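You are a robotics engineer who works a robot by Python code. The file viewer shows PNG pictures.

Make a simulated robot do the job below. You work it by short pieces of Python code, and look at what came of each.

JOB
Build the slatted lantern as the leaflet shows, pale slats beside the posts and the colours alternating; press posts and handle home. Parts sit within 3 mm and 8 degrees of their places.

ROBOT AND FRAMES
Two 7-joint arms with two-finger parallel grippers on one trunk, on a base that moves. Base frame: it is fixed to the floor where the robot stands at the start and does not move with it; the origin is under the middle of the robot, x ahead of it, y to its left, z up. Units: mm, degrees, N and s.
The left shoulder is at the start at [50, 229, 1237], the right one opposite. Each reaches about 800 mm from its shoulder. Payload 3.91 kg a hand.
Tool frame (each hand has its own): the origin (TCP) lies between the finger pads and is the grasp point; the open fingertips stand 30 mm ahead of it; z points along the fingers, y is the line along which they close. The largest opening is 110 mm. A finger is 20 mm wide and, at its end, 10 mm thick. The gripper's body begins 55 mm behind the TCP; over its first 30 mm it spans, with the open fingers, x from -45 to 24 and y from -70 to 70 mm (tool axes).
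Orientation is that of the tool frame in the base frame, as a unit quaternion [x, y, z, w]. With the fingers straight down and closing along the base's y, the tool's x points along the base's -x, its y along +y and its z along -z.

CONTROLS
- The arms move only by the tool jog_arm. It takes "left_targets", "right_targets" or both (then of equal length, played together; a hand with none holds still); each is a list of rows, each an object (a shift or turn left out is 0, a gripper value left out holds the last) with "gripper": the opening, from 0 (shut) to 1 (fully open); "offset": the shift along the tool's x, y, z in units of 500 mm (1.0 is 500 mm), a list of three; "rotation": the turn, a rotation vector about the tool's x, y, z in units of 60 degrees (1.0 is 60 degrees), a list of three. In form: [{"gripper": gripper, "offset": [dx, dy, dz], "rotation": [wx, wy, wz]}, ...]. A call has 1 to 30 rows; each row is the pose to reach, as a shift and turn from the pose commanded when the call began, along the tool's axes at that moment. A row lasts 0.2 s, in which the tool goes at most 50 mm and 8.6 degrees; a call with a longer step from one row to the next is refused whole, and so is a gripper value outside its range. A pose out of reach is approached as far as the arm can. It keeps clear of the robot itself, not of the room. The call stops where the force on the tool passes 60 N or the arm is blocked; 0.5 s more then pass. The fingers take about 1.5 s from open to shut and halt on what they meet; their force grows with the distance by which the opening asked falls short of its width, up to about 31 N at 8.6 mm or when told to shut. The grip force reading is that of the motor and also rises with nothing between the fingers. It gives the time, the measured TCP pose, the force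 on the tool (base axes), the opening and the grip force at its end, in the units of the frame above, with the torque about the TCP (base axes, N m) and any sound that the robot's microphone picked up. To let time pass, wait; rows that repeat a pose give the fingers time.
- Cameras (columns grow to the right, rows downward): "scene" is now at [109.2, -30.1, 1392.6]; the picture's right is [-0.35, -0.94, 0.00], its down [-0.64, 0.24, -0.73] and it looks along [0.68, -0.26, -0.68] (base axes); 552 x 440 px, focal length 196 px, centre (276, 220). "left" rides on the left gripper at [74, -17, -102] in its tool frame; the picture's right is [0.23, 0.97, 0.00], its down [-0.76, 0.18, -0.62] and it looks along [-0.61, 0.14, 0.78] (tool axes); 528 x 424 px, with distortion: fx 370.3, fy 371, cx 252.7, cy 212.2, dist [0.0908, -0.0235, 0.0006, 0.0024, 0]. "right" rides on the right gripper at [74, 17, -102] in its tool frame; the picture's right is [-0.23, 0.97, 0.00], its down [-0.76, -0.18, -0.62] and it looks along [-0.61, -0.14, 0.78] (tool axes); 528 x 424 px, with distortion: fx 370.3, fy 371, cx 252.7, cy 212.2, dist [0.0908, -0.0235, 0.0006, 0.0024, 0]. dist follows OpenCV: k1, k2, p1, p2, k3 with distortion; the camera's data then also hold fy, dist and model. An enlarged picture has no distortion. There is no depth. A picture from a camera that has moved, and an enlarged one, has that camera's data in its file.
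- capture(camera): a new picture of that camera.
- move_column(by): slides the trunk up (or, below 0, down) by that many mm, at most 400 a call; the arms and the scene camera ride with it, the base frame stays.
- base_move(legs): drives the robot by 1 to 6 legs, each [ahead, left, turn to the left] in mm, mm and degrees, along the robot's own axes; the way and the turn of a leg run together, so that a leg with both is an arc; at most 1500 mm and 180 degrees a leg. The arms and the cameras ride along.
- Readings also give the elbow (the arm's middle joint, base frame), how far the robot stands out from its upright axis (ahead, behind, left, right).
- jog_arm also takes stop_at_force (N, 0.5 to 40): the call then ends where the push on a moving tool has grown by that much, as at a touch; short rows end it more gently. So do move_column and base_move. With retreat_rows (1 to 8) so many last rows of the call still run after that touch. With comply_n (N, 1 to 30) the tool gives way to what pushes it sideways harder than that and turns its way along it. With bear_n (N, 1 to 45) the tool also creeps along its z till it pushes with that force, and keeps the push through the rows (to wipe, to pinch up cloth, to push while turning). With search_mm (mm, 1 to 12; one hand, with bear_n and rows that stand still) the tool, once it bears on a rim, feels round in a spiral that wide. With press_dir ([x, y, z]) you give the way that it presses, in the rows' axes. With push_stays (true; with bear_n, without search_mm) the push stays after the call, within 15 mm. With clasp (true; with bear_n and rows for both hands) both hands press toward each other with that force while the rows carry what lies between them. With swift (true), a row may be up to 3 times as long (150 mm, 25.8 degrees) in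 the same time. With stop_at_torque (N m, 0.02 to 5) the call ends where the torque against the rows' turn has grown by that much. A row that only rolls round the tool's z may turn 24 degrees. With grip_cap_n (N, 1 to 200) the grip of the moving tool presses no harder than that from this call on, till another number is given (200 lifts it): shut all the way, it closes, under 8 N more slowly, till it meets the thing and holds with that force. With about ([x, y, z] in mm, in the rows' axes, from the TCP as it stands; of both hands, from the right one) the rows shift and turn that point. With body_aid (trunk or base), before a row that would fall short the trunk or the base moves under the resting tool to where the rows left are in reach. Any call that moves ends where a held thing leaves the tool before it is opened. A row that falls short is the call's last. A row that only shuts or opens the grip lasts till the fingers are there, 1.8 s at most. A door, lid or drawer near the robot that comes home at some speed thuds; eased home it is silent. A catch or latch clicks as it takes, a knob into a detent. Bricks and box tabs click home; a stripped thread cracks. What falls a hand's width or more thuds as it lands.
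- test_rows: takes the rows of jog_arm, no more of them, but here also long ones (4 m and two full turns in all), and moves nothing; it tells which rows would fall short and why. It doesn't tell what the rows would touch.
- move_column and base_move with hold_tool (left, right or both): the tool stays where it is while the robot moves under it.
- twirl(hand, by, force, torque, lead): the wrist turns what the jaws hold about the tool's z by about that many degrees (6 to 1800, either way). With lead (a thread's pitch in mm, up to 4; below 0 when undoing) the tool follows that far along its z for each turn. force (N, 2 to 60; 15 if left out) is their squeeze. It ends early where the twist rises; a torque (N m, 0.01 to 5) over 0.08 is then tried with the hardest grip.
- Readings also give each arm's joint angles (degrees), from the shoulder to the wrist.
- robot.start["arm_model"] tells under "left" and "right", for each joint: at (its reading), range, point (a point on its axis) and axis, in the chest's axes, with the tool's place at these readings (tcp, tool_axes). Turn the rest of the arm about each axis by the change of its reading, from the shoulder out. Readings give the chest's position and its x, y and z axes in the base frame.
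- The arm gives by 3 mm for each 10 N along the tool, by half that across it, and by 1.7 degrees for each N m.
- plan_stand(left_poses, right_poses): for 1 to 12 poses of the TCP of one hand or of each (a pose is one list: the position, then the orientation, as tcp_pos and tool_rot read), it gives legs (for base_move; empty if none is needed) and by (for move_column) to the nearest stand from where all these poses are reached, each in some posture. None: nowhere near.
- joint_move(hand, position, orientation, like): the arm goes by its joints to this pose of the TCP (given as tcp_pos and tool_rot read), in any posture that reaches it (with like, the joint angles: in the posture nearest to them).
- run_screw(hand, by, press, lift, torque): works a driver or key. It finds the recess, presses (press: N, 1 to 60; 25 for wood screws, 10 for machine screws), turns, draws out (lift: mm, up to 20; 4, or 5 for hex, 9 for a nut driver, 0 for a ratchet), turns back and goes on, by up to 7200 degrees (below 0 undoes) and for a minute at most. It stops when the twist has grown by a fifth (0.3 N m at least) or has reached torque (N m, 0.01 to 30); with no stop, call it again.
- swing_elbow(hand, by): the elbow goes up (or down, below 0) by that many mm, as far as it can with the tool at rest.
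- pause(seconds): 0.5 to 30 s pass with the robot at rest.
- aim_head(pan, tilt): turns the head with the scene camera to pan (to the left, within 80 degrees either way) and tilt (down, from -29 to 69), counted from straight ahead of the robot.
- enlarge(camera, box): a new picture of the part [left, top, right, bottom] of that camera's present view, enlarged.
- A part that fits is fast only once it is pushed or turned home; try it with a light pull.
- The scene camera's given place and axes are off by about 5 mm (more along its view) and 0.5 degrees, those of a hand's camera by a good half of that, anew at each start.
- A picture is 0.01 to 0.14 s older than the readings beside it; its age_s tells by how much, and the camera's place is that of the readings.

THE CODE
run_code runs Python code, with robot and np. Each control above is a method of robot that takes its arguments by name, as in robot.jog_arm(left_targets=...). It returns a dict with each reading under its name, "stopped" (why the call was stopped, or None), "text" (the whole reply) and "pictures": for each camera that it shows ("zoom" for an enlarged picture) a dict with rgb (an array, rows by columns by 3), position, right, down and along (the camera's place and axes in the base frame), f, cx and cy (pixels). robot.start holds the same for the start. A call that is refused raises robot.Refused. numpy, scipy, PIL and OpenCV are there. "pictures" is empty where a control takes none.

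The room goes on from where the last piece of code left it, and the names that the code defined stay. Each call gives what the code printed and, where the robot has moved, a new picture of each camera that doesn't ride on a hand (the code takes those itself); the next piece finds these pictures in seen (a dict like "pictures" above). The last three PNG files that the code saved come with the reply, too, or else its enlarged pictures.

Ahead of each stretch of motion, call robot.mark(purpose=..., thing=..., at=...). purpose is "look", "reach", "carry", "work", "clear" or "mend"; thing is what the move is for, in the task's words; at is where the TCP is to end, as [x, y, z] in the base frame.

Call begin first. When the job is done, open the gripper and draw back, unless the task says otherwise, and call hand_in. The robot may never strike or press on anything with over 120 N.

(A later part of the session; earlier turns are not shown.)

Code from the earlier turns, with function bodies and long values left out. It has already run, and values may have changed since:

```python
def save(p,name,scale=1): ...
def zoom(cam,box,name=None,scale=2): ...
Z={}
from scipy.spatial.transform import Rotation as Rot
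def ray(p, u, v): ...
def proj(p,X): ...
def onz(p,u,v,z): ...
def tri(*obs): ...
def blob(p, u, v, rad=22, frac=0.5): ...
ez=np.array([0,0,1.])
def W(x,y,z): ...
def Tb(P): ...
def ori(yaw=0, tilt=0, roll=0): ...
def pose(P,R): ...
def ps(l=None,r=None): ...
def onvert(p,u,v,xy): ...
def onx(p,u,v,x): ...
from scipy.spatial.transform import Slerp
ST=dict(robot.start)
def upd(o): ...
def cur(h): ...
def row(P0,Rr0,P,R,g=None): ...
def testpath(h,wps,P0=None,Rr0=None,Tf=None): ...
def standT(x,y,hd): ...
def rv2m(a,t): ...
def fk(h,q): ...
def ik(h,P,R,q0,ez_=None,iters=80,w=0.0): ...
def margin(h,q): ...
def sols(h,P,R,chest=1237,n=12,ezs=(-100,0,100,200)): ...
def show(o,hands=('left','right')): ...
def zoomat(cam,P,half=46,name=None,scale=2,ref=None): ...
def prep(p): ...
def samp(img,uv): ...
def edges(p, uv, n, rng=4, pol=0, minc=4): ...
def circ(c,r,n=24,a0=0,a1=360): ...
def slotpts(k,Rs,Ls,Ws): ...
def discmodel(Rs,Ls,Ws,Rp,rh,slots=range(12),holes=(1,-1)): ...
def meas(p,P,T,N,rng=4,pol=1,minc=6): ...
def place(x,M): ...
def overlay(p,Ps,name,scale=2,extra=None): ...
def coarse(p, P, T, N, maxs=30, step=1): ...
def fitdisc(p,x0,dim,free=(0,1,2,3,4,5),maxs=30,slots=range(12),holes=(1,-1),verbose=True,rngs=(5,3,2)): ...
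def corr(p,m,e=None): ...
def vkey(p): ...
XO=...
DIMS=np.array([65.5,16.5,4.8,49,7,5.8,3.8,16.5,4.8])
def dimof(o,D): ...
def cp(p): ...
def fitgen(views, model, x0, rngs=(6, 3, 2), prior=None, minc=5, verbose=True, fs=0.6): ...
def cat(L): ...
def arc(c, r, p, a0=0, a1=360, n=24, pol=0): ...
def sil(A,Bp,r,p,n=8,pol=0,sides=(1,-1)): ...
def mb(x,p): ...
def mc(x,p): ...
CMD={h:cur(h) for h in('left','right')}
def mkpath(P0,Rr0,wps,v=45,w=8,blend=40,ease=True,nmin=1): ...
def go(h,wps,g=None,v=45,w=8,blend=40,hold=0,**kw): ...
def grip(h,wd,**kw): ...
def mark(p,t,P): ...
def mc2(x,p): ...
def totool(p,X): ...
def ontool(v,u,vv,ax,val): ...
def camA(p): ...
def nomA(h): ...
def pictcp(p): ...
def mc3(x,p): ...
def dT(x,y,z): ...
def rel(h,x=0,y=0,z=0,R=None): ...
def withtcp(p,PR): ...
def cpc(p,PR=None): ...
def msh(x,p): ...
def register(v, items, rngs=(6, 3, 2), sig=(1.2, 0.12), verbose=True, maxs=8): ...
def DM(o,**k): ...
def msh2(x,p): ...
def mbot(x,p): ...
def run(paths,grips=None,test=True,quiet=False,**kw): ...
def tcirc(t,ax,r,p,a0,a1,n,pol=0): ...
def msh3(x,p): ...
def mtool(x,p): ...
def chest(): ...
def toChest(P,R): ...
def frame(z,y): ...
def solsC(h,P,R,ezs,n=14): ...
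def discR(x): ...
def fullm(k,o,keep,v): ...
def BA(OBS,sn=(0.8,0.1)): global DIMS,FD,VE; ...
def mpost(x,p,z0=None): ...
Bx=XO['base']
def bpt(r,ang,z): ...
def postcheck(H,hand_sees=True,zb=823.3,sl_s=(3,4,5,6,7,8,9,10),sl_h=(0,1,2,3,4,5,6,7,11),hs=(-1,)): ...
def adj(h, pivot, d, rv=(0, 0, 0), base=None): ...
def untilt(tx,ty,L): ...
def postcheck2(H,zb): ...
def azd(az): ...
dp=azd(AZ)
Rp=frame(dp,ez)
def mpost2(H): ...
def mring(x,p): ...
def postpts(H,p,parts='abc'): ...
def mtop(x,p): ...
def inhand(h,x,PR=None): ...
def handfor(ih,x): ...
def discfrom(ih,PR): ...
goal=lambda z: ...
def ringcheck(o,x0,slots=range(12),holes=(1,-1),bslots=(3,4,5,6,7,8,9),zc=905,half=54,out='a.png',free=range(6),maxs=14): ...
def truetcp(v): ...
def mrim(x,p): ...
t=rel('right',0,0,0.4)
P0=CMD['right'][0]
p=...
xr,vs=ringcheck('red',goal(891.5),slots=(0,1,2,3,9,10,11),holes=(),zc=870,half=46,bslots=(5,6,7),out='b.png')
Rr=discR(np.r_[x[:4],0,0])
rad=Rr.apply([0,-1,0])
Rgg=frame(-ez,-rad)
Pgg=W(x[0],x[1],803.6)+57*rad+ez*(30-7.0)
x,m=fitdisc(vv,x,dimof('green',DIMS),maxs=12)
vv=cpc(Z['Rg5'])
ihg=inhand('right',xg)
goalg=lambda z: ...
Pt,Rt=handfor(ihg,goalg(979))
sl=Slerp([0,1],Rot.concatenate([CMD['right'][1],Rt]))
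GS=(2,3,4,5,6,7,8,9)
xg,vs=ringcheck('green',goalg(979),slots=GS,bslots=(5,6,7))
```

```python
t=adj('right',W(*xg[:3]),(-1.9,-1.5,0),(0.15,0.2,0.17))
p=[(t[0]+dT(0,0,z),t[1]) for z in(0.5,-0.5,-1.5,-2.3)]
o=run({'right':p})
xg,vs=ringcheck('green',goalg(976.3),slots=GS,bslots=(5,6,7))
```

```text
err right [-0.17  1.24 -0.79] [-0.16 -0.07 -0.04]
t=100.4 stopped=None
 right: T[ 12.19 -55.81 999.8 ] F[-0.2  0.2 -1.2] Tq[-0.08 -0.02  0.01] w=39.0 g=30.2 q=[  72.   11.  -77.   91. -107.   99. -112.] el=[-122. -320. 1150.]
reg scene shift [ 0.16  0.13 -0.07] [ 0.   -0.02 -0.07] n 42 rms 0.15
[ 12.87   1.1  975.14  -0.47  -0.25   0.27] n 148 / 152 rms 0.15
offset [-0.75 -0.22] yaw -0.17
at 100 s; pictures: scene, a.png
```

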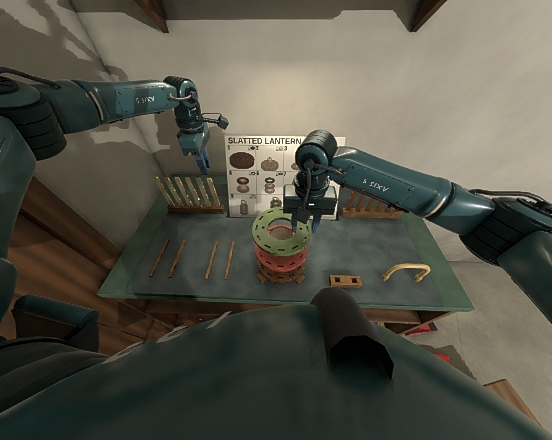

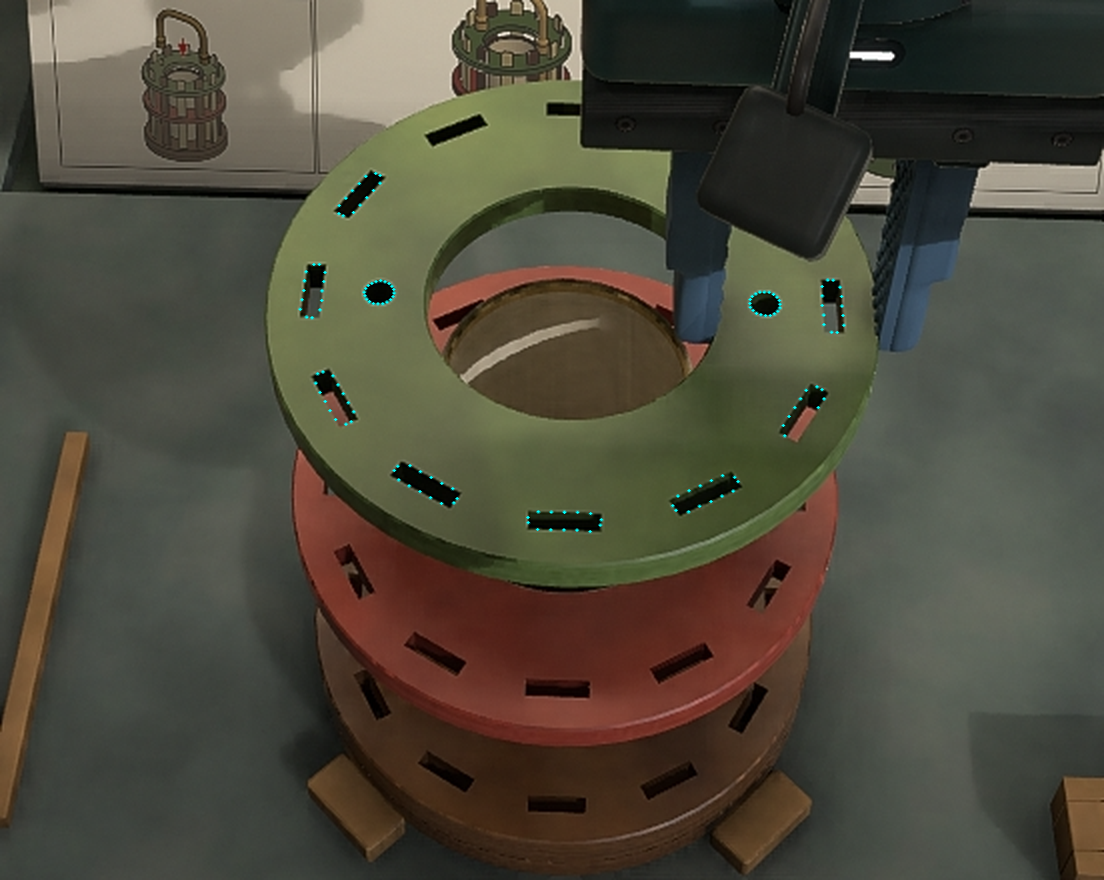

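```python
p=[rel('right',0.3,0.1,-z) for z in(2,4.5,7.5,11,14.5,18,21.5,25)]
o=run({'right':p},stop_at_force=5)
xg,vs=ringcheck('green',goalg(953.5),slots=GS,holes=(),bslots=(5,6,7),zc=890,half=50)
```

```text
t=103.0 stopped=stopped in row 8 (right hand): the force on the tool changed by as much as was asked; the commanded pose now lies on the row's line, as far along as the tool got
 right: T[ 12.29 -55.8  977.8 ] F[0.3 0.  1.3] Tq[ 0.04 -0.05  0.05] w=39.0 g=30.2 q=[  70.   11.  -79.   90. -109.   96. -113.] el=[-126. -320. 1139.]
reg scene shift [ 0.34  0.13 -0.35] [ 0.01 -0.04 -0.12] n 42 rms 0.14
[ 13.42   1.28 952.97  -0.45  -0.11   0.32] n 110 / 112 rms 0.16
offset [-0.21 -0.04] yaw -0.16
at 103 s; pictures: scene, a.png
```

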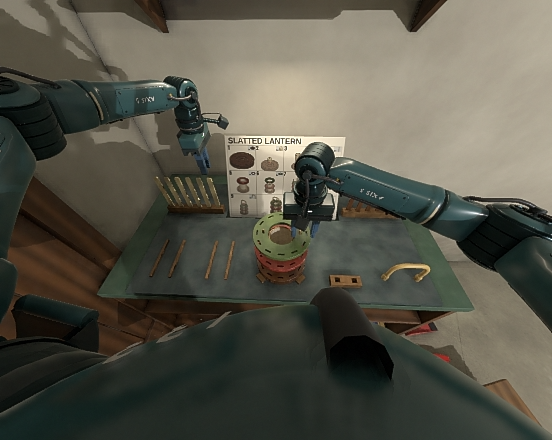

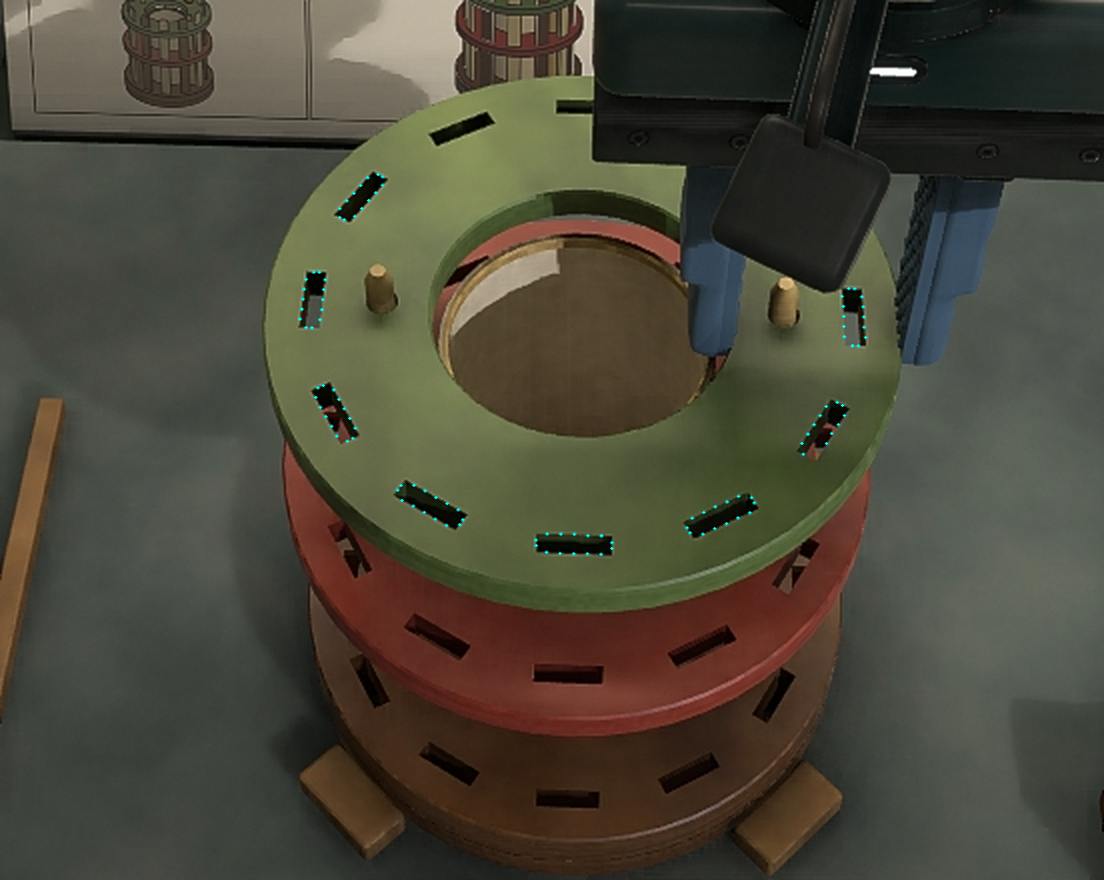

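```python
mark('clear','green ring',W(99,-457,1040))
o=grip('right',52,quiet=True)
P0=CMD['right'][0]
p=mkpath(*CMD['right'],[(P0+dT(0,0,48),CMD['right'][1],28),(W(99,-457,1040),ori(-110))],blend=18)
o=run({'right':p},{'right':[52]*4+[22]})
xg,vs=ringcheck('green',goalg(953.5),holes=(),bslots=(5,6,7),zc=890,half=50); XGREEN=xg.copy()
Z['Ls1']=zoomat('left',W(226,270,920),half=150,name='b.png'); Z['Ss1']=zoomat('scene',W(226,330,890),half=46,name='c.png')
```

```text
err right [ 0.42 -0.45 -1.3 ] [ 0.26  0.02 -0.13]
t=107.4 stopped=None
 right: T[  99.42 -457.45 1038.7 ] F[-0.4  0.1 -0.8] Tq[-0.01  0.01 -0.02] w=21.7 g=0.0 q=[  78.   41.  -68.   58. -105.   97.  -66.] el=[-201. -461. 1199.]
reg scene shift [ 0.21  0.11 -0.18] [ 0.01 -0.04 -0.14] n 42 rms 0.21
[ 13.27   1.15 953.15  -0.4   -0.06  -0.06] n 168 / 168 rms 0.14
offset [-0.36 -0.17] yaw -0.1
at 107 s; pictures: scene, a.png, b.png, c.png
```

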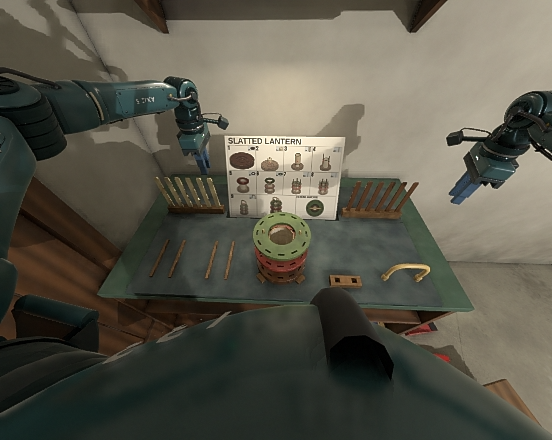

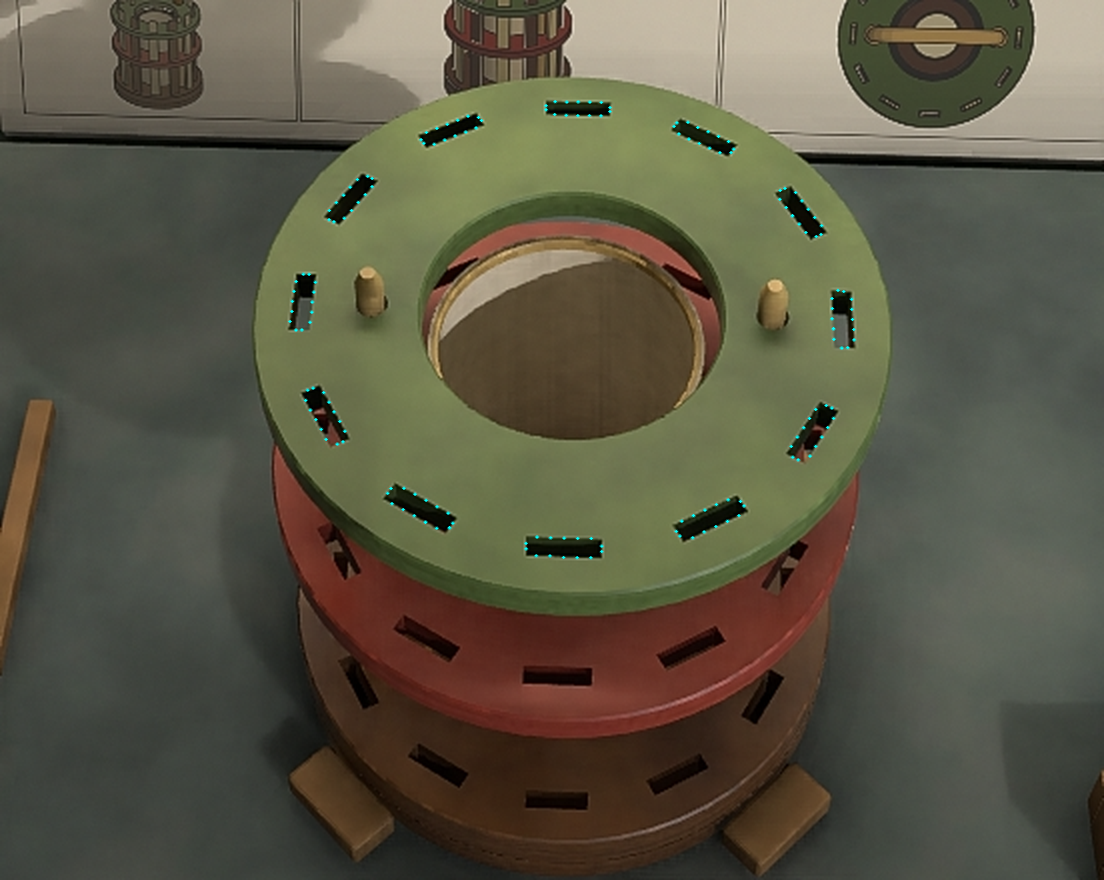

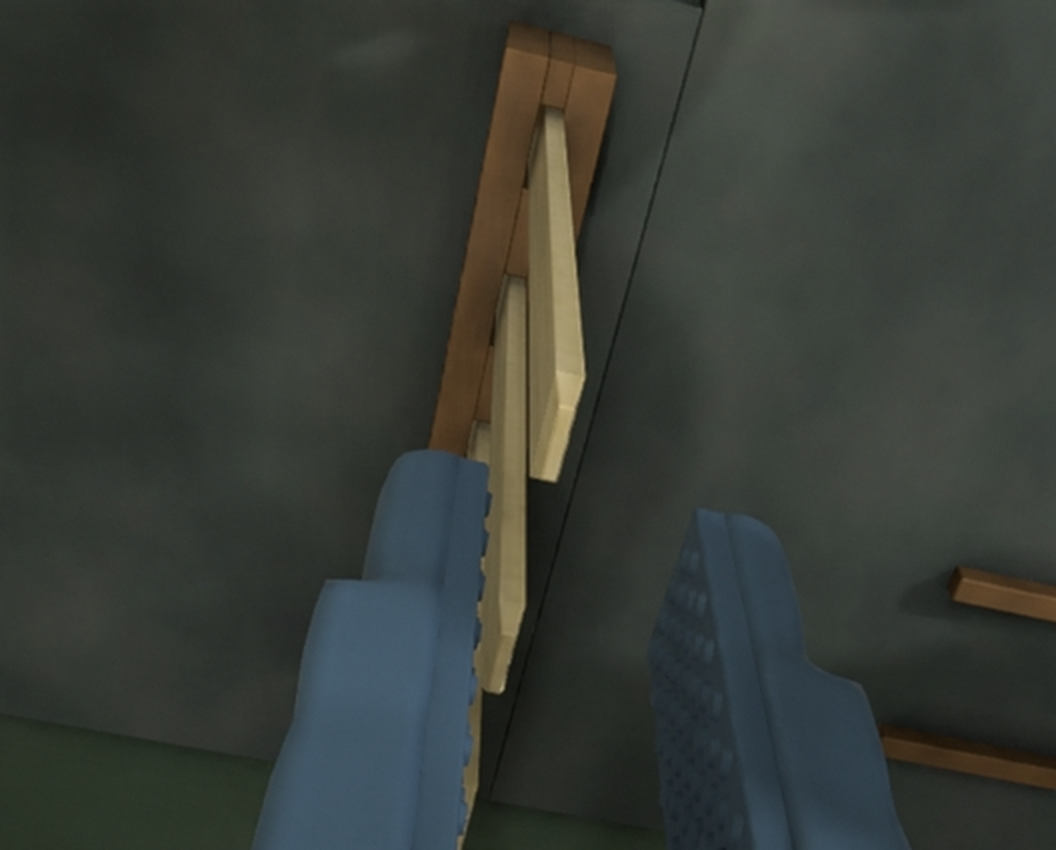

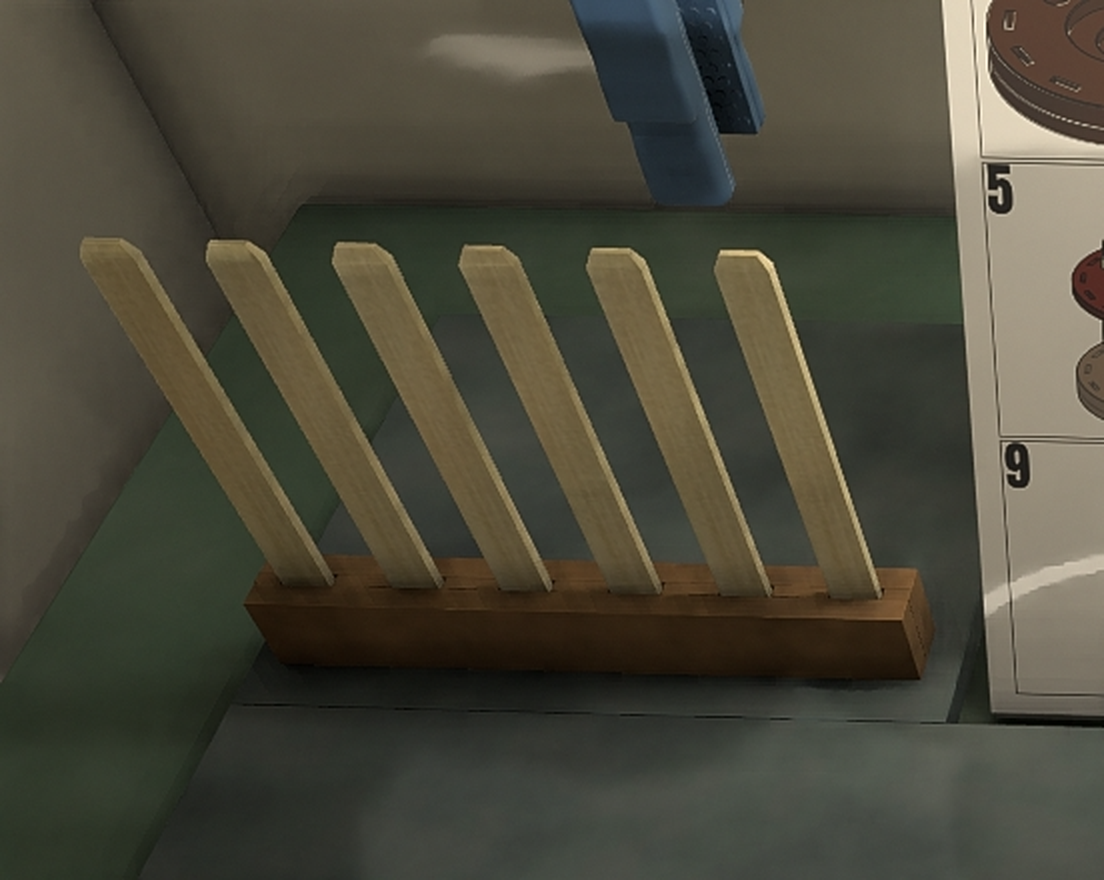

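```python
SD=dict(w=16.,t=4.,c=5.,w2=11.2,t2=2.4,L=172.)
def slatedges(C,Rm,p,srange,ends=(),D=None,nl=12,onlysil=False):
    # C: centre of the top face; Rm columns: width, thickness, up; s measured down from the top
    D=D or SD; L=D['L']; cam=Rm.T@(np.array(p['position'])-C)
    lv=[(0,D['w2'],D['t2']),(D['c'],D['w'],D['t']),(L-D['c'],D['w'],D['t']),(L,D['w2'],D['t2'])]
    sg=[(1,1),(-1,1),(-1,-1),(1,-1)]
    V=np.array([[[a*w/2,b*t/2,-s] for a,b in sg] for s,w,t in lv])
    def front(l,i):
        if l==-1: return cam[2]>0
        if l==3: return cam[2]<-L
        a,b,c=V[l,i%4],V[l,(i+1)%4],V[l+1,i%4]; n=np.cross(c-a,b-a); return n@(cam-a)>0
    out=[]
    def add(a,b,f1,f2,n,lo=0.2,hi=0.8):
        if not(f1 or f2) or (onlysil and f1 and f2): return
        P=a+np.linspace(lo,hi,n)[:,None]*(b-a); T=(b-a)/np.linalg.norm(b-a); N=np.cross(T,cam-a); N/=np.linalg.norm(N)
        out.append((P@Rm.T+C,np.tile(Rm@T,(n,1)),np.tile(Rm@N,(n,1)),np.zeros(n)))
    for i in range(4):
        a,b=V[1,i].copy(),V[1,i].copy()
        for s0,s1 in np.reshape(srange,(-1,2)):
            a[2],b[2]=-s0,-s1; add(a.copy(),b.copy(),front(1,i),front(1,i-1),nl,0,1)
        for e in ends:
            l=0 if e=='top' else 2; m=6 if i%2==0 else 2; lo,hi=(0.15,0.85) if i%2==0 else (0.35,0.65)
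            add(V[l,i],V[l+1,i],front(l,i),front(l,i-1),3)
            if e=='top': add(V[0,i],V[0,(i+1)%4],front(-1,0),front(0,i),m,lo,hi)
            else:
                add(V[3,i],V[3,(i+1)%4],False,front(2,i),m,lo,hi)
                if not front(2,i): add(V[2,i],V[2,(i+1)%4],False,front(1,i),m,lo,hi)
    return cat(out)
def slatR(yaw,tx,ty):
    # yaw: direction of the thickness axis from x'; tx,ty: lean of the top, mm per 170
    ax=dT(tx/170,ty/170,1); ax/=np.linalg.norm(ax); n=azd(yaw); n-=ax*(n@ax); n/=np.linalg.norm(n); return np.array([np.cross(n,ax),n,ax]).T
def fitfix(views,model,x0,**k):
    # like fitgen but robust to changing visibility: freeze by using x0's camera side
    return fitgen(views,model,x0,**k)
vS=cp(Z['Ss1']); vL=cp(Z['Ls1'])
t1=Tb(tri((vS,742/2,252/2),(vL,553/2,443/2))[0]); print(t1, Tb(tri((vS,614/2,249/2),(vL,499/2,665/2))[0]))
def ms(x,p):
    D=dict(SD,w=x[6],t=x[7],c=x[8],w2=x[9],t2=x[10]); return slatedges(W(*x[:3]),slatR(*x[3:6]),p,(10,130) if p['cam']=='scene' else (15,125),('top',),D)
Z['Ls1z']=zoomat('left',W(226,250,930),half=60); vLz=cp(Z['Ls1z'])
x=fitgen([vS,vLz],ms,np.r_[t1,0,0,0,16,4,5,11.2,2.4],rngs=(8,4,2),prior=[5,5,5,3,3,3,1,1,2,2,1],minc=4)
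overlay(vS,[ms(x,vS)[0]],'a.png'); overlay(vLz,[ms(x,vLz)[0]],'b.png')
```

```text
[227.6  251.12 964.83] [227.41 287.8  965.39]
Traceback (most recent call last):
  File "code73", line 40, in <module>
    x=fitgen([vS,vLz],ms,np.r_[t1,0,0,0,16,4,5,11.2,2.4],rngs=(8,4,2),prior=[5,5,5,3,3,3,1,1,2,2,1],minc=4)
  File "code15", line 12, in fitgen
    r=least_squares(f,x,loss='cauchy',f_scale=fs); x=r.x
  File "code15", line 9, in f
    r=[((proj(p,model(y,p)[0])-q)*n).sum(1)[ok] for p,(q,n,ok) in zip(views,ms)]
         ~~~~~~~~~~~~~~~~~~~~~^~
ValueError: operands could not be broadcast together with shapes (64,2) (61,2)
at 107 s; pictures: 400_zoom.png
```

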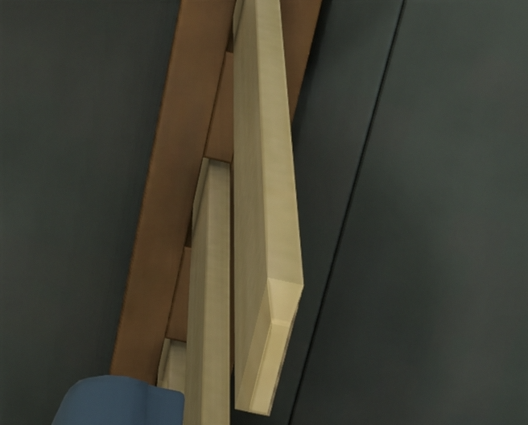

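```python
def slatV(D):
    L=D['L']; lv=[(0,D['w2'],D['t2']),(D['c'],D['w'],D['t']),(L-D['c'],D['w'],D['t']),(L,D['w2'],D['t2'])]
    return np.array([[[a*w/2,b*t/2,-s] for a,b in[(1,1),(-1,1),(-1,-1),(1,-1)]] for s,w,t in lv])
def slatedges(C,Rm,p,srange,ends=(),D=None,vis=None,nl=12,onlysil=False):
    D=D or SD; C0_,R0_=vis or (C,Rm); cam=R0_.T@(np.array(p['position'])-C0_); V=slatV(D); V0=slatV(SD)
    def front(l,i):
        if l==-1: return cam[2]>0
        a,b,c=V0[l,i%4],V0[l,(i+1)%4],V0[l+1,i%4]; n=np.cross(c-a,b-a); return n@(cam-a)>0
    out=[]
    def add(a,b,f1,f2,n,lo=0.2,hi=0.8):
        if not(f1 or f2) or (onlysil and f1 and f2): return
        P=a+np.linspace(lo,hi,n)[:,None]*(b-a); T=(b-a)/np.linalg.norm(b-a); N=np.cross(T,cam-a); N/=np.linalg.norm(N)
        out.append((P@Rm.T+C,np.tile(Rm@T,(n,1)),np.tile(Rm@N,(n,1)),np.zeros(n)))
    for i in range(4):
        for s0,s1 in np.reshape(srange,(-1,2)):
            a,b=V[1,i].copy(),V[1,i].copy(); a[2],b[2]=-s0,-s1; add(a,b,front(1,i),front(1,i-1),nl,0,1)
        for e in ends:
            l=0 if e=='top' else 2; m=6 if i%2==0 else 3; lo,hi=(0.15,0.85) if i%2==0 else (0.3,0.7)
            add(V[l,i],V[l+1,i],front(l,i),front(l,i-1),3)
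            if e=='top': add(V[0,i],V[0,(i+1)%4],front(-1,0),front(0,i),m,lo,hi)
            else:
                add(V[3,i],V[3,(i+1)%4],False,front(2,i),m,lo,hi)
                if not front(2,i): add(V[2,i],V[2,(i+1)%4],False,front(1,i),m,lo,hi)
    return cat(out)
x0=np.r_[t1,0,0,0,16,4,5,11.2,2.4]
def ms(x,p):
    D=dict(SD,w=x[6],t=x[7],c=x[8],w2=x[9],t2=x[10]); return slatedges(W(*x[:3]),slatR(*x[3:6]),p,(10,130) if p['cam']=='scene' else (15,110),('top',),D,(W(*x0[:3]),slatR(*x0[3:6])))
x=fitgen([vS,vLz],ms,x0,rngs=(8,4,2),prior=[5,5,5,3,3,3,1,1,2,2,1],minc=4)
overlay(vS,[ms(x,vS)[0]],'a.png'); overlay(vLz,[ms(x,vLz)[0]],'b.png')
```

```text
[227.   251.64 965.04  -0.25  -2.74   0.32  15.97   4.04   5.19  10.65   2.16] sd [0.03 0.05 0.11 0.14 0.07 0.16 0.11 0.03 0.16 0.05 0.06] n 139 inl 131 med 0.15
at 107 s; pictures: a.png, b.png
```

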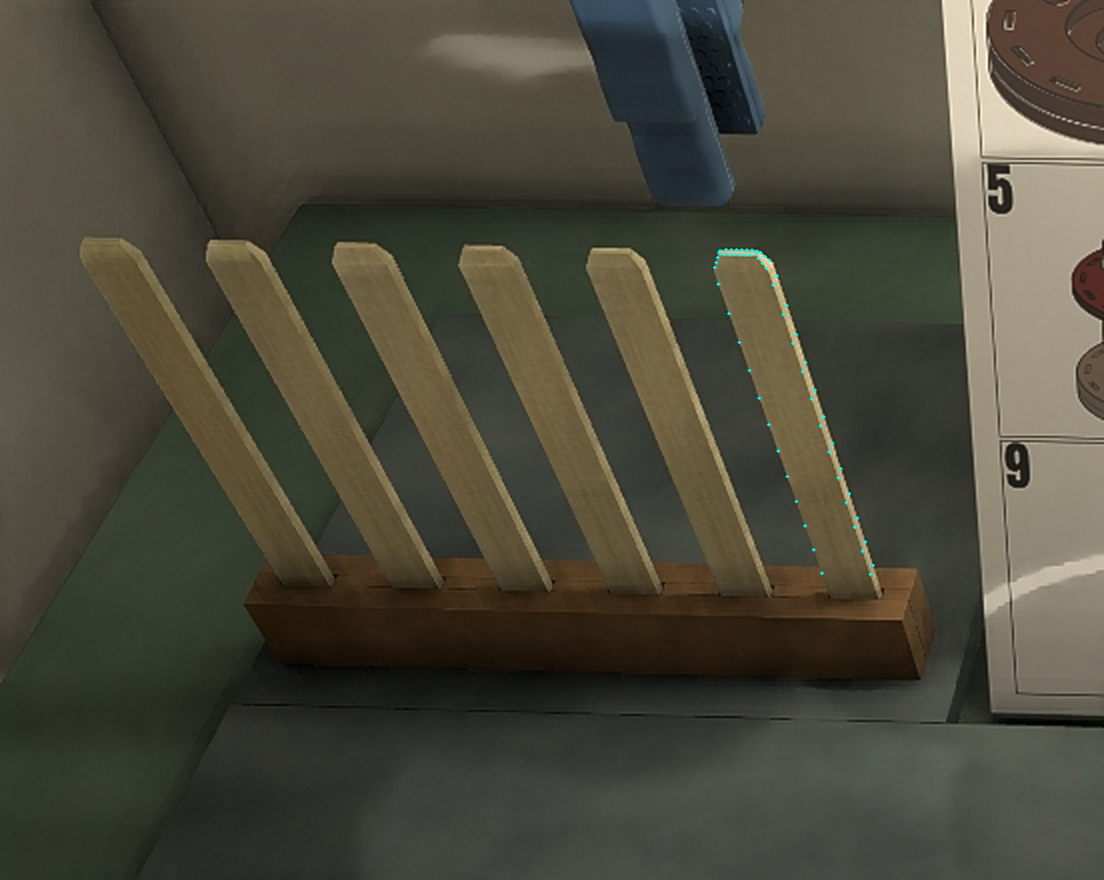

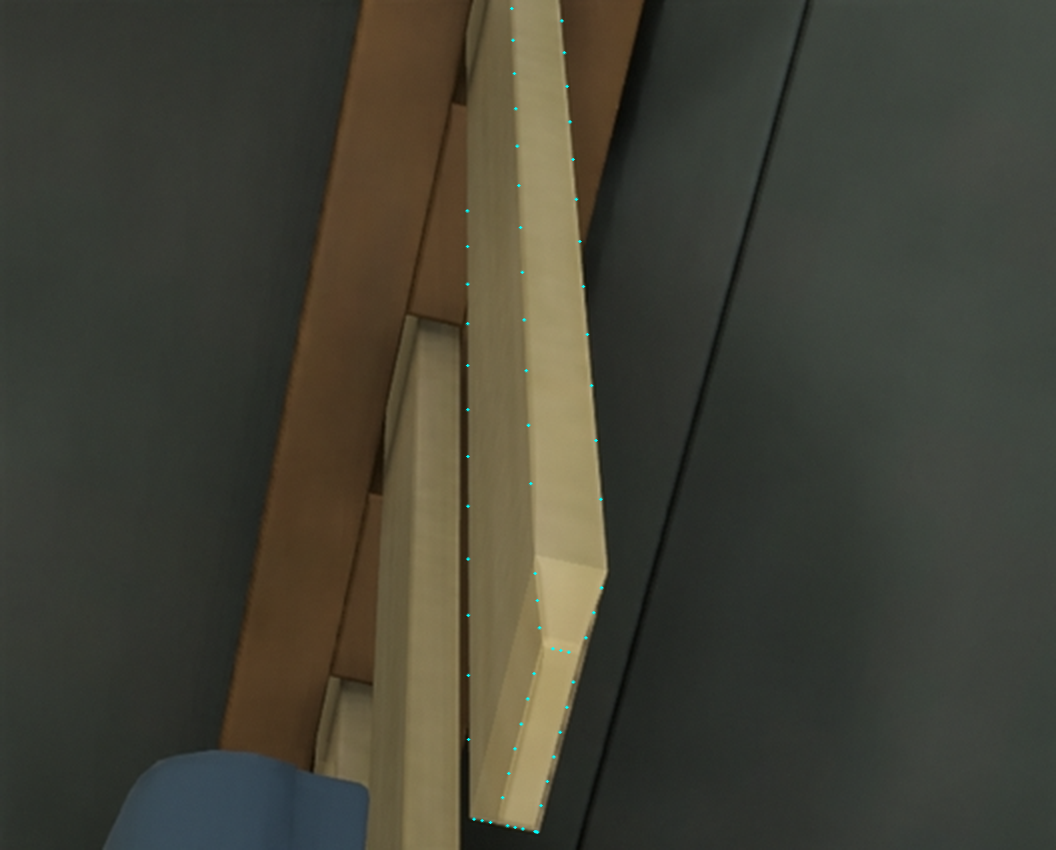

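```python
SD=dict(w=16.,t=4.,c=5.2,w2=10.65,t2=2.1,L=171.)
def fitrack(v,ys,xb,ztop=965.0):
    out=[]
    for y in ys:
        x0=np.array([xb-1,y,ztop,0,0,0.])
        def m(x,p): # x: top x, top y, z, yaw, bottom x, lean y
            return slatedges(W(*x[:3]),slatR(x[3],x[0]-x[4],x[5]),p,(10,128),('top',),None,(W(*x0[:3]),slatR(0,0,0)),onlysil=True)
        x=fitgen([v],m,np.r_[x0[:4],xb,0],rngs=(8,4,2),prior=[5,5,0.2,0.3,0.3,3],minc=3); out.append(x)
    return out
PALE=fitrack(vS,251.3+36.7*np.arange(6),229.6)
def slatgrasp(xs,depth,yaw):
    return W(xs[4]-0.2,xs[1]-xs[5]*0.06,xs[2]-depth+30),ori(yaw-0.3)
Pq,Rq=slatgrasp(PALE[0],14,90); print(Tb(Pq))
mark('reach','pale slat',Pq)
o=go('left',[(Pq,Rq)],v=20,g=20)
def graspcheck(h,xs,name='a.png'):
    z=zoomat(h,W(xs[0],xs[1],915),half=100); v=cpc(z)
    x0=np.r_[xs[:3],0,xs[0]-xs[4],xs[5]]
    m=lambda x,p:slatedges(W(*x[:3]),slatR(*x[3:6]),p,(22,128),(),None,(W(*x0[:3]),slatR(0,0,0)))
    x=fitgen([v],m,x0,rngs=(14,5,2),prior=[4,3,0.1,0.5,4,0.5],minc=3); overlay(v,[m(x,v)[0]],name); print('hand',Tb(CMD[h][0])); return x
x=graspcheck('left',PALE[0])
```

```text
[227.05 251.62 965.01   0.06 229.6    0.35] sd [0.31 0.17 0.2  0.31 0.3  0.32] n 45 inl 45 med 0.08
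[227.1  288.58 965.01   0.03 229.6    0.59] sd [0.31 0.19 0.2  0.3  0.3  0.35] n 45 inl 45 med 0.11
[227.14 325.48 965.01   0.04 229.61   0.67] sd [0.31 0.21 0.2  0.3  0.3  0.37] n 45 inl 45 med 0.11
[227.55 362.6  965.01   0.04 229.61   0.94] sd [0.31 0.22 0.2  0.29 0.3  0.39] n 45 inl 45 med 0.11
[227.72 399.53 965.01   0.04 229.61   1.05] sd [0.3  0.24 0.2  0.29 0.3  0.42] n 45 inl 45 med 0.09
[227.7  436.43 965.01   0.08 229.61   1.21] sd [0.3  0.26 0.2  0.3  0.3  0.45] n 45 inl 45 med 0.08
[229.4  251.6  981.01]
 err left [ 1.03 -1.15  1.79] [ 0.09  0.08 -0.45]
t=108.5 stopped=None
 left: T[230.43 250.46 982.8 ] F[ 0.5 -0.3 -0.2] Tq[ 0.01  0.02 -0.01] w=20.0 g=0.1 q=[  93.   38. -112.   54.  -76.   75.  -67.] el=[ -44.  348. 1244.]
[227.68 252.3  965.01  -0.06  -3.24   0.21] sd [0.2  0.67 0.1  0.22 0.19 0.52] n 42 inl 42 med 0.1
hand [229.4  251.6  981.01]
at 109 s; pictures: scene, a.png
```

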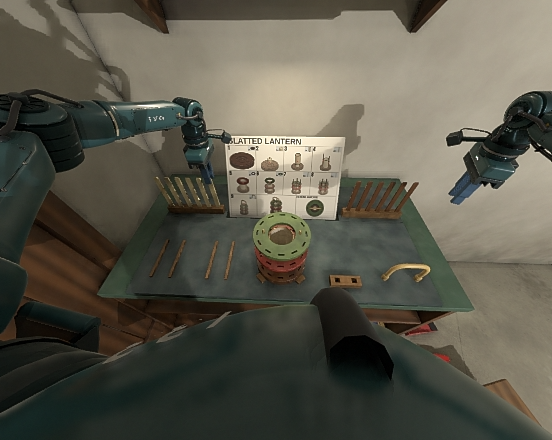

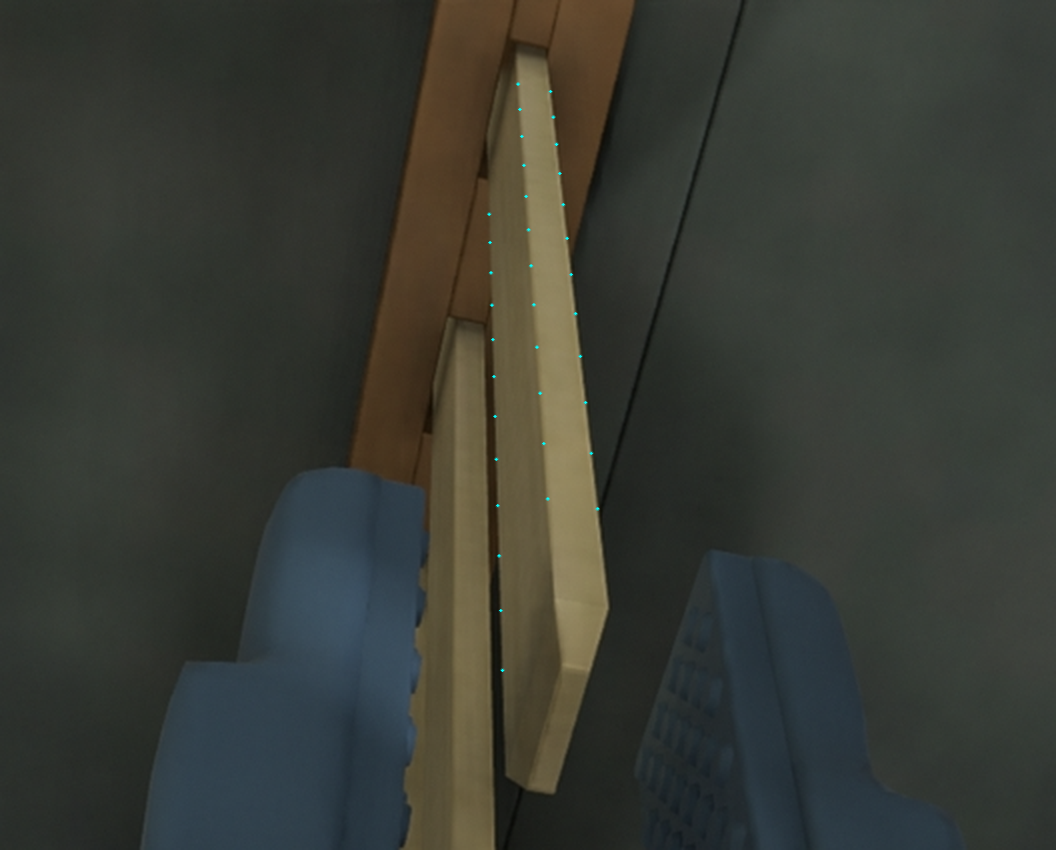

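```python
CMD['left']=(CMD['left'][0]+dT(0,0,1.3),CMD['left'][1])
XG=np.r_[XGREEN[:4],0,0]
def slotpos(a): 
    aa=np.radians(a+XG[3]); return W(XG[0]+DIMS[0]*np.cos(aa),XG[1]+DIMS[0]*np.sin(aa),XG[2])
def slat_close(h,dz=0):
    o=run({h:[rel(h,0,0,dz)]*3 if dz else [CMD[h]]},{h:0},test=False,quiet=True)
    if ST[h+'_grasp_force']<20: o=grip(h,0,quiet=True)
    print('w',ST[h+'_gripper_width'],'g',ST[h+'_grasp_force'],'F',ST[h+'_contact_force'])
    assert 1.5<ST[h+'_gripper_width']<5
def slat_carry(h,a,yaw,reach,name,hov=4):
    # reach: distance from the TCP down to the slat's tip
    P0,R0_=CMD[h]; Rt=ori(yaw+XG[3]); Sp=slotpos(a); sl=Slerp([0,1],Rot.concatenate([R0_,Rt])); t0=Tb(P0); sgn=np.sign(t0[1])
    mark('carry',name,Sp+ez*(reach-146))
    zc=990+reach
    mid=W(135,t0[1]*0.45+sgn*70,zc+4)
    return go(h,[(P0+ez*52,R0_,24),(mid,sl(0.55)),(Sp+ez*(zc+4-XG[2]),Rt),(Sp+ez*(reach+hov+14),Rt,16),(Sp+ez*(reach+hov),Rt,7)],blend=16)
slat_close('left',-1.3)
reach=171-14+30
o=slat_carry('left',90,0,reach,'pale slat')
z=zoomat('left',slotpos(90),half=150,name='a.png'); zz=zoomat('left',slotpos(90),half=44,name='b.png'); zs=zoomat('scene',W(13,30,1000),half=50,name='c.png')
```

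```text
w 2.8 g 31.2 F [0.4, 0.1, 1.8]
 err left [-1.21 -0.17  0.85] [ 0.11 -0.12  0.03]
t=113.1 stopped=None
 left: T[  12.51   66.9  1145.  ] F[0.7 0.2 0. ] Tq[-0.02  0.02 -0.01] w=2.8 g=31.1 q=[ 114.   39. -101.  109.  -71.   88. -102.] el=[ -67.  355. 1338.]
at 113 s; pictures: scene, a.png, b.png, c.png
```

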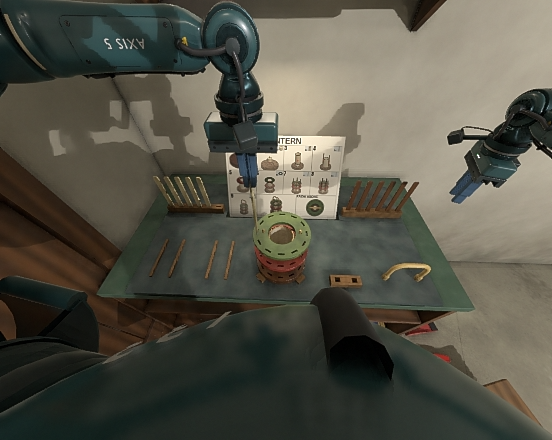

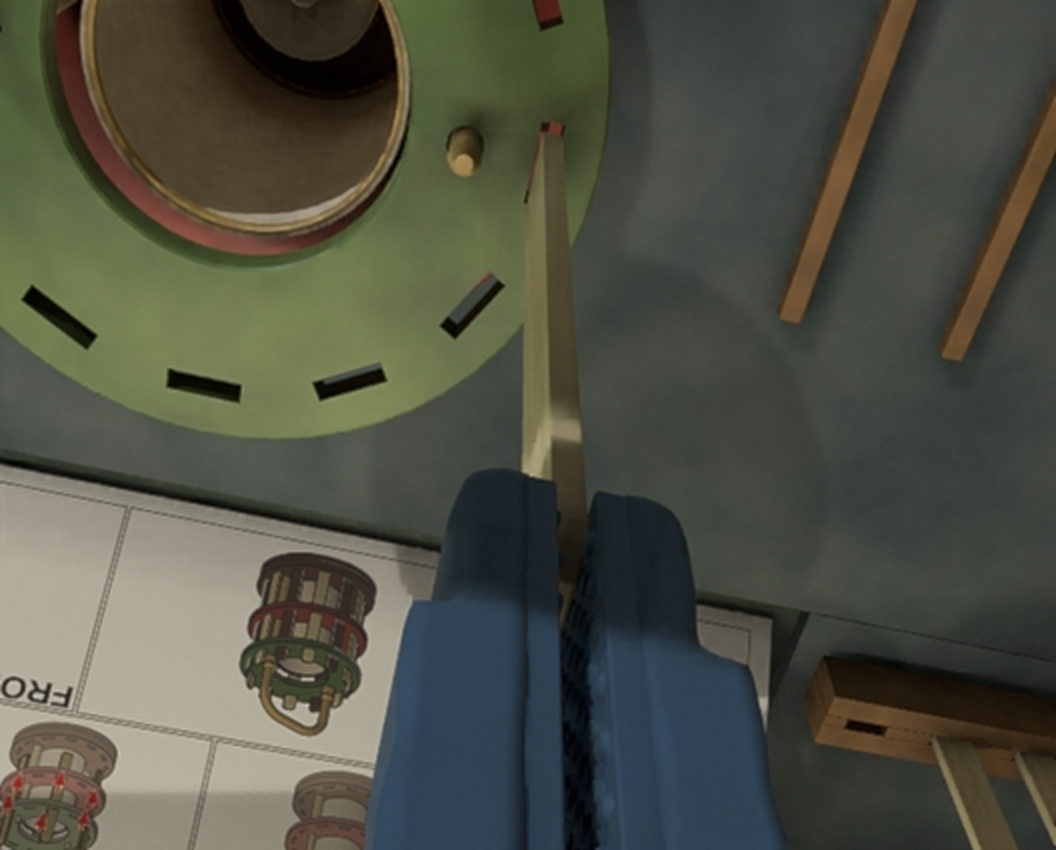

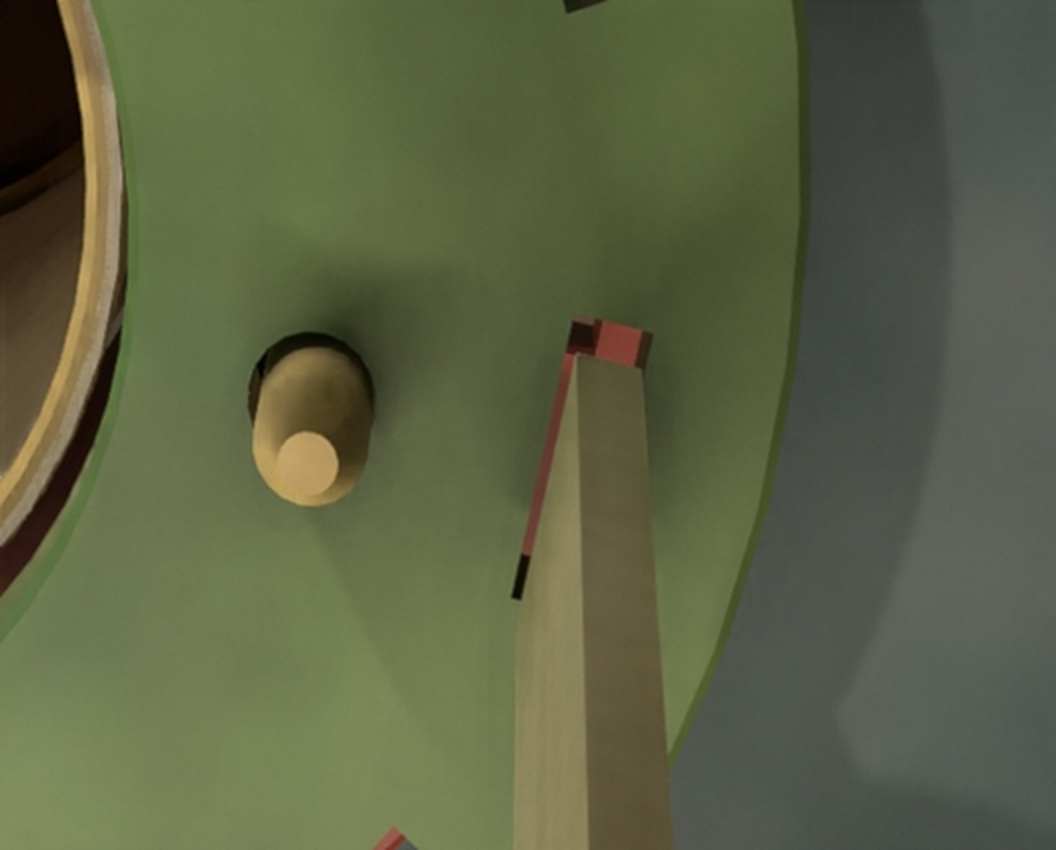

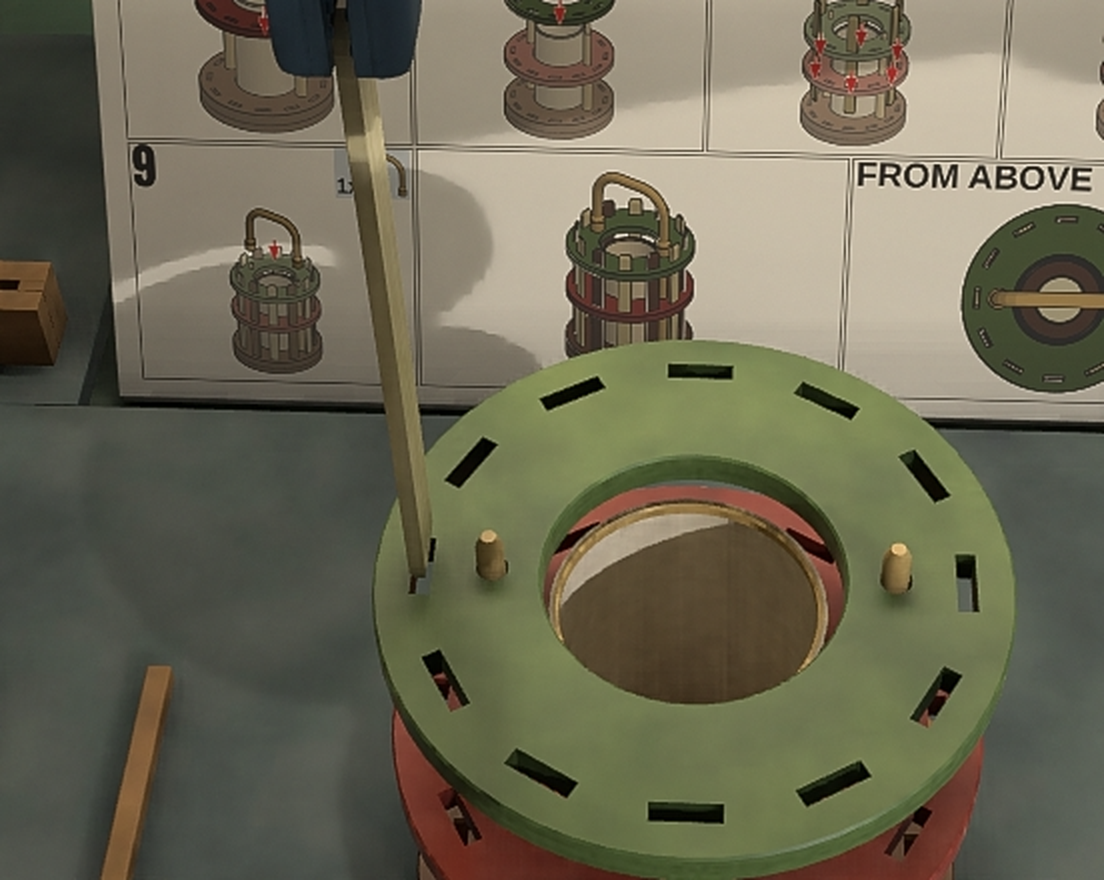

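```python
FILLED=set()
def slatcheck(h,a,ztip,srange=(25,160),ends=('bot',),zprior=2.0,pics=True,rngs=(14,6,2)):
    k=int(round(a/30))%12; Sp=slotpos(a); free=[i for i in range(12) if i!=k and i not in FILLED]
    zs=zoomat('scene',(Sp+W(13,1,953))/2+ez*45,half=52); vs=register(cp(zs),[(XG,DM('green',slots=free,holes=()))],verbose=False)
    zw=zoomat(h,Sp,half=170); vh=register(cpc(zw),[(XG,DM('green',slots=free,holes=()))],verbose=False,maxs=14)
    zz=zoomat(h,Sp+ez*70,half=72); vz=corr(cpc(zz),vh['e'])
    print('reg n',vs['m'][2].sum(),vh['m'][2].sum(),'scene',vs['e'],'hand',vh['e'])
    s=Tb(Sp); x0=np.array([s[0],s[1],ztip,a+XG[3],0,0])
    def pose_(x): Rm=slatR(*x[3:6]); return W(*x[:3])+SD['L']*Rm[:,2],Rm
    def m(x,p): return slatedges(*pose_(x),p,srange if p['cam']=='scene' else (max(srange[0],38),srange[1]),ends,None,pose_(x0),nl=16)
    x=fitgen([vs,vz],m,x0,rngs=rngs,prior=[4,4,zprior,1,4,4],minc=3)
    if pics: overlay(vs,[m(x,vs)[0],vs['m'][0][vs['m'][2]]],'a.png'); overlay(vz,[m(x,vz)[0]],'b.png')
    n=azd(a+XG[3]); t=np.cross(ez,n); e=W(*x[:3])-Sp; l=dT(x[4],x[5],0)
    print(f"tip: radial {e@n:.2f} tangential {e@t:.2f} height {e[2]:.2f} | lean/170: radial {l@n:.2f} tangential {l@t:.2f} | yaw {x[3]-x0[3]:.2f}")
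    return x,vs,vh
x,vs,vh=slatcheck('left',90,957.2)
```

```text
reg n 154 67 scene [ 0.49 -0.35  0.23 -0.02 -0.1  -0.1 ] hand [ 0.24  0.24 -1.19 -0.07  0.12 -0.16]
[ 13.39  66.73 955.86  89.62   0.75   0.76] sd [0.12 0.04 0.33 0.13 0.74 0.2 ] n 122 inl 118 med 0.15
tip: radial -0.33 tangential 0.34 height 2.71 | lean/170: radial 0.76 tangential -0.74 | yaw 0.02
at 113 s; pictures: a.png, b.png
```

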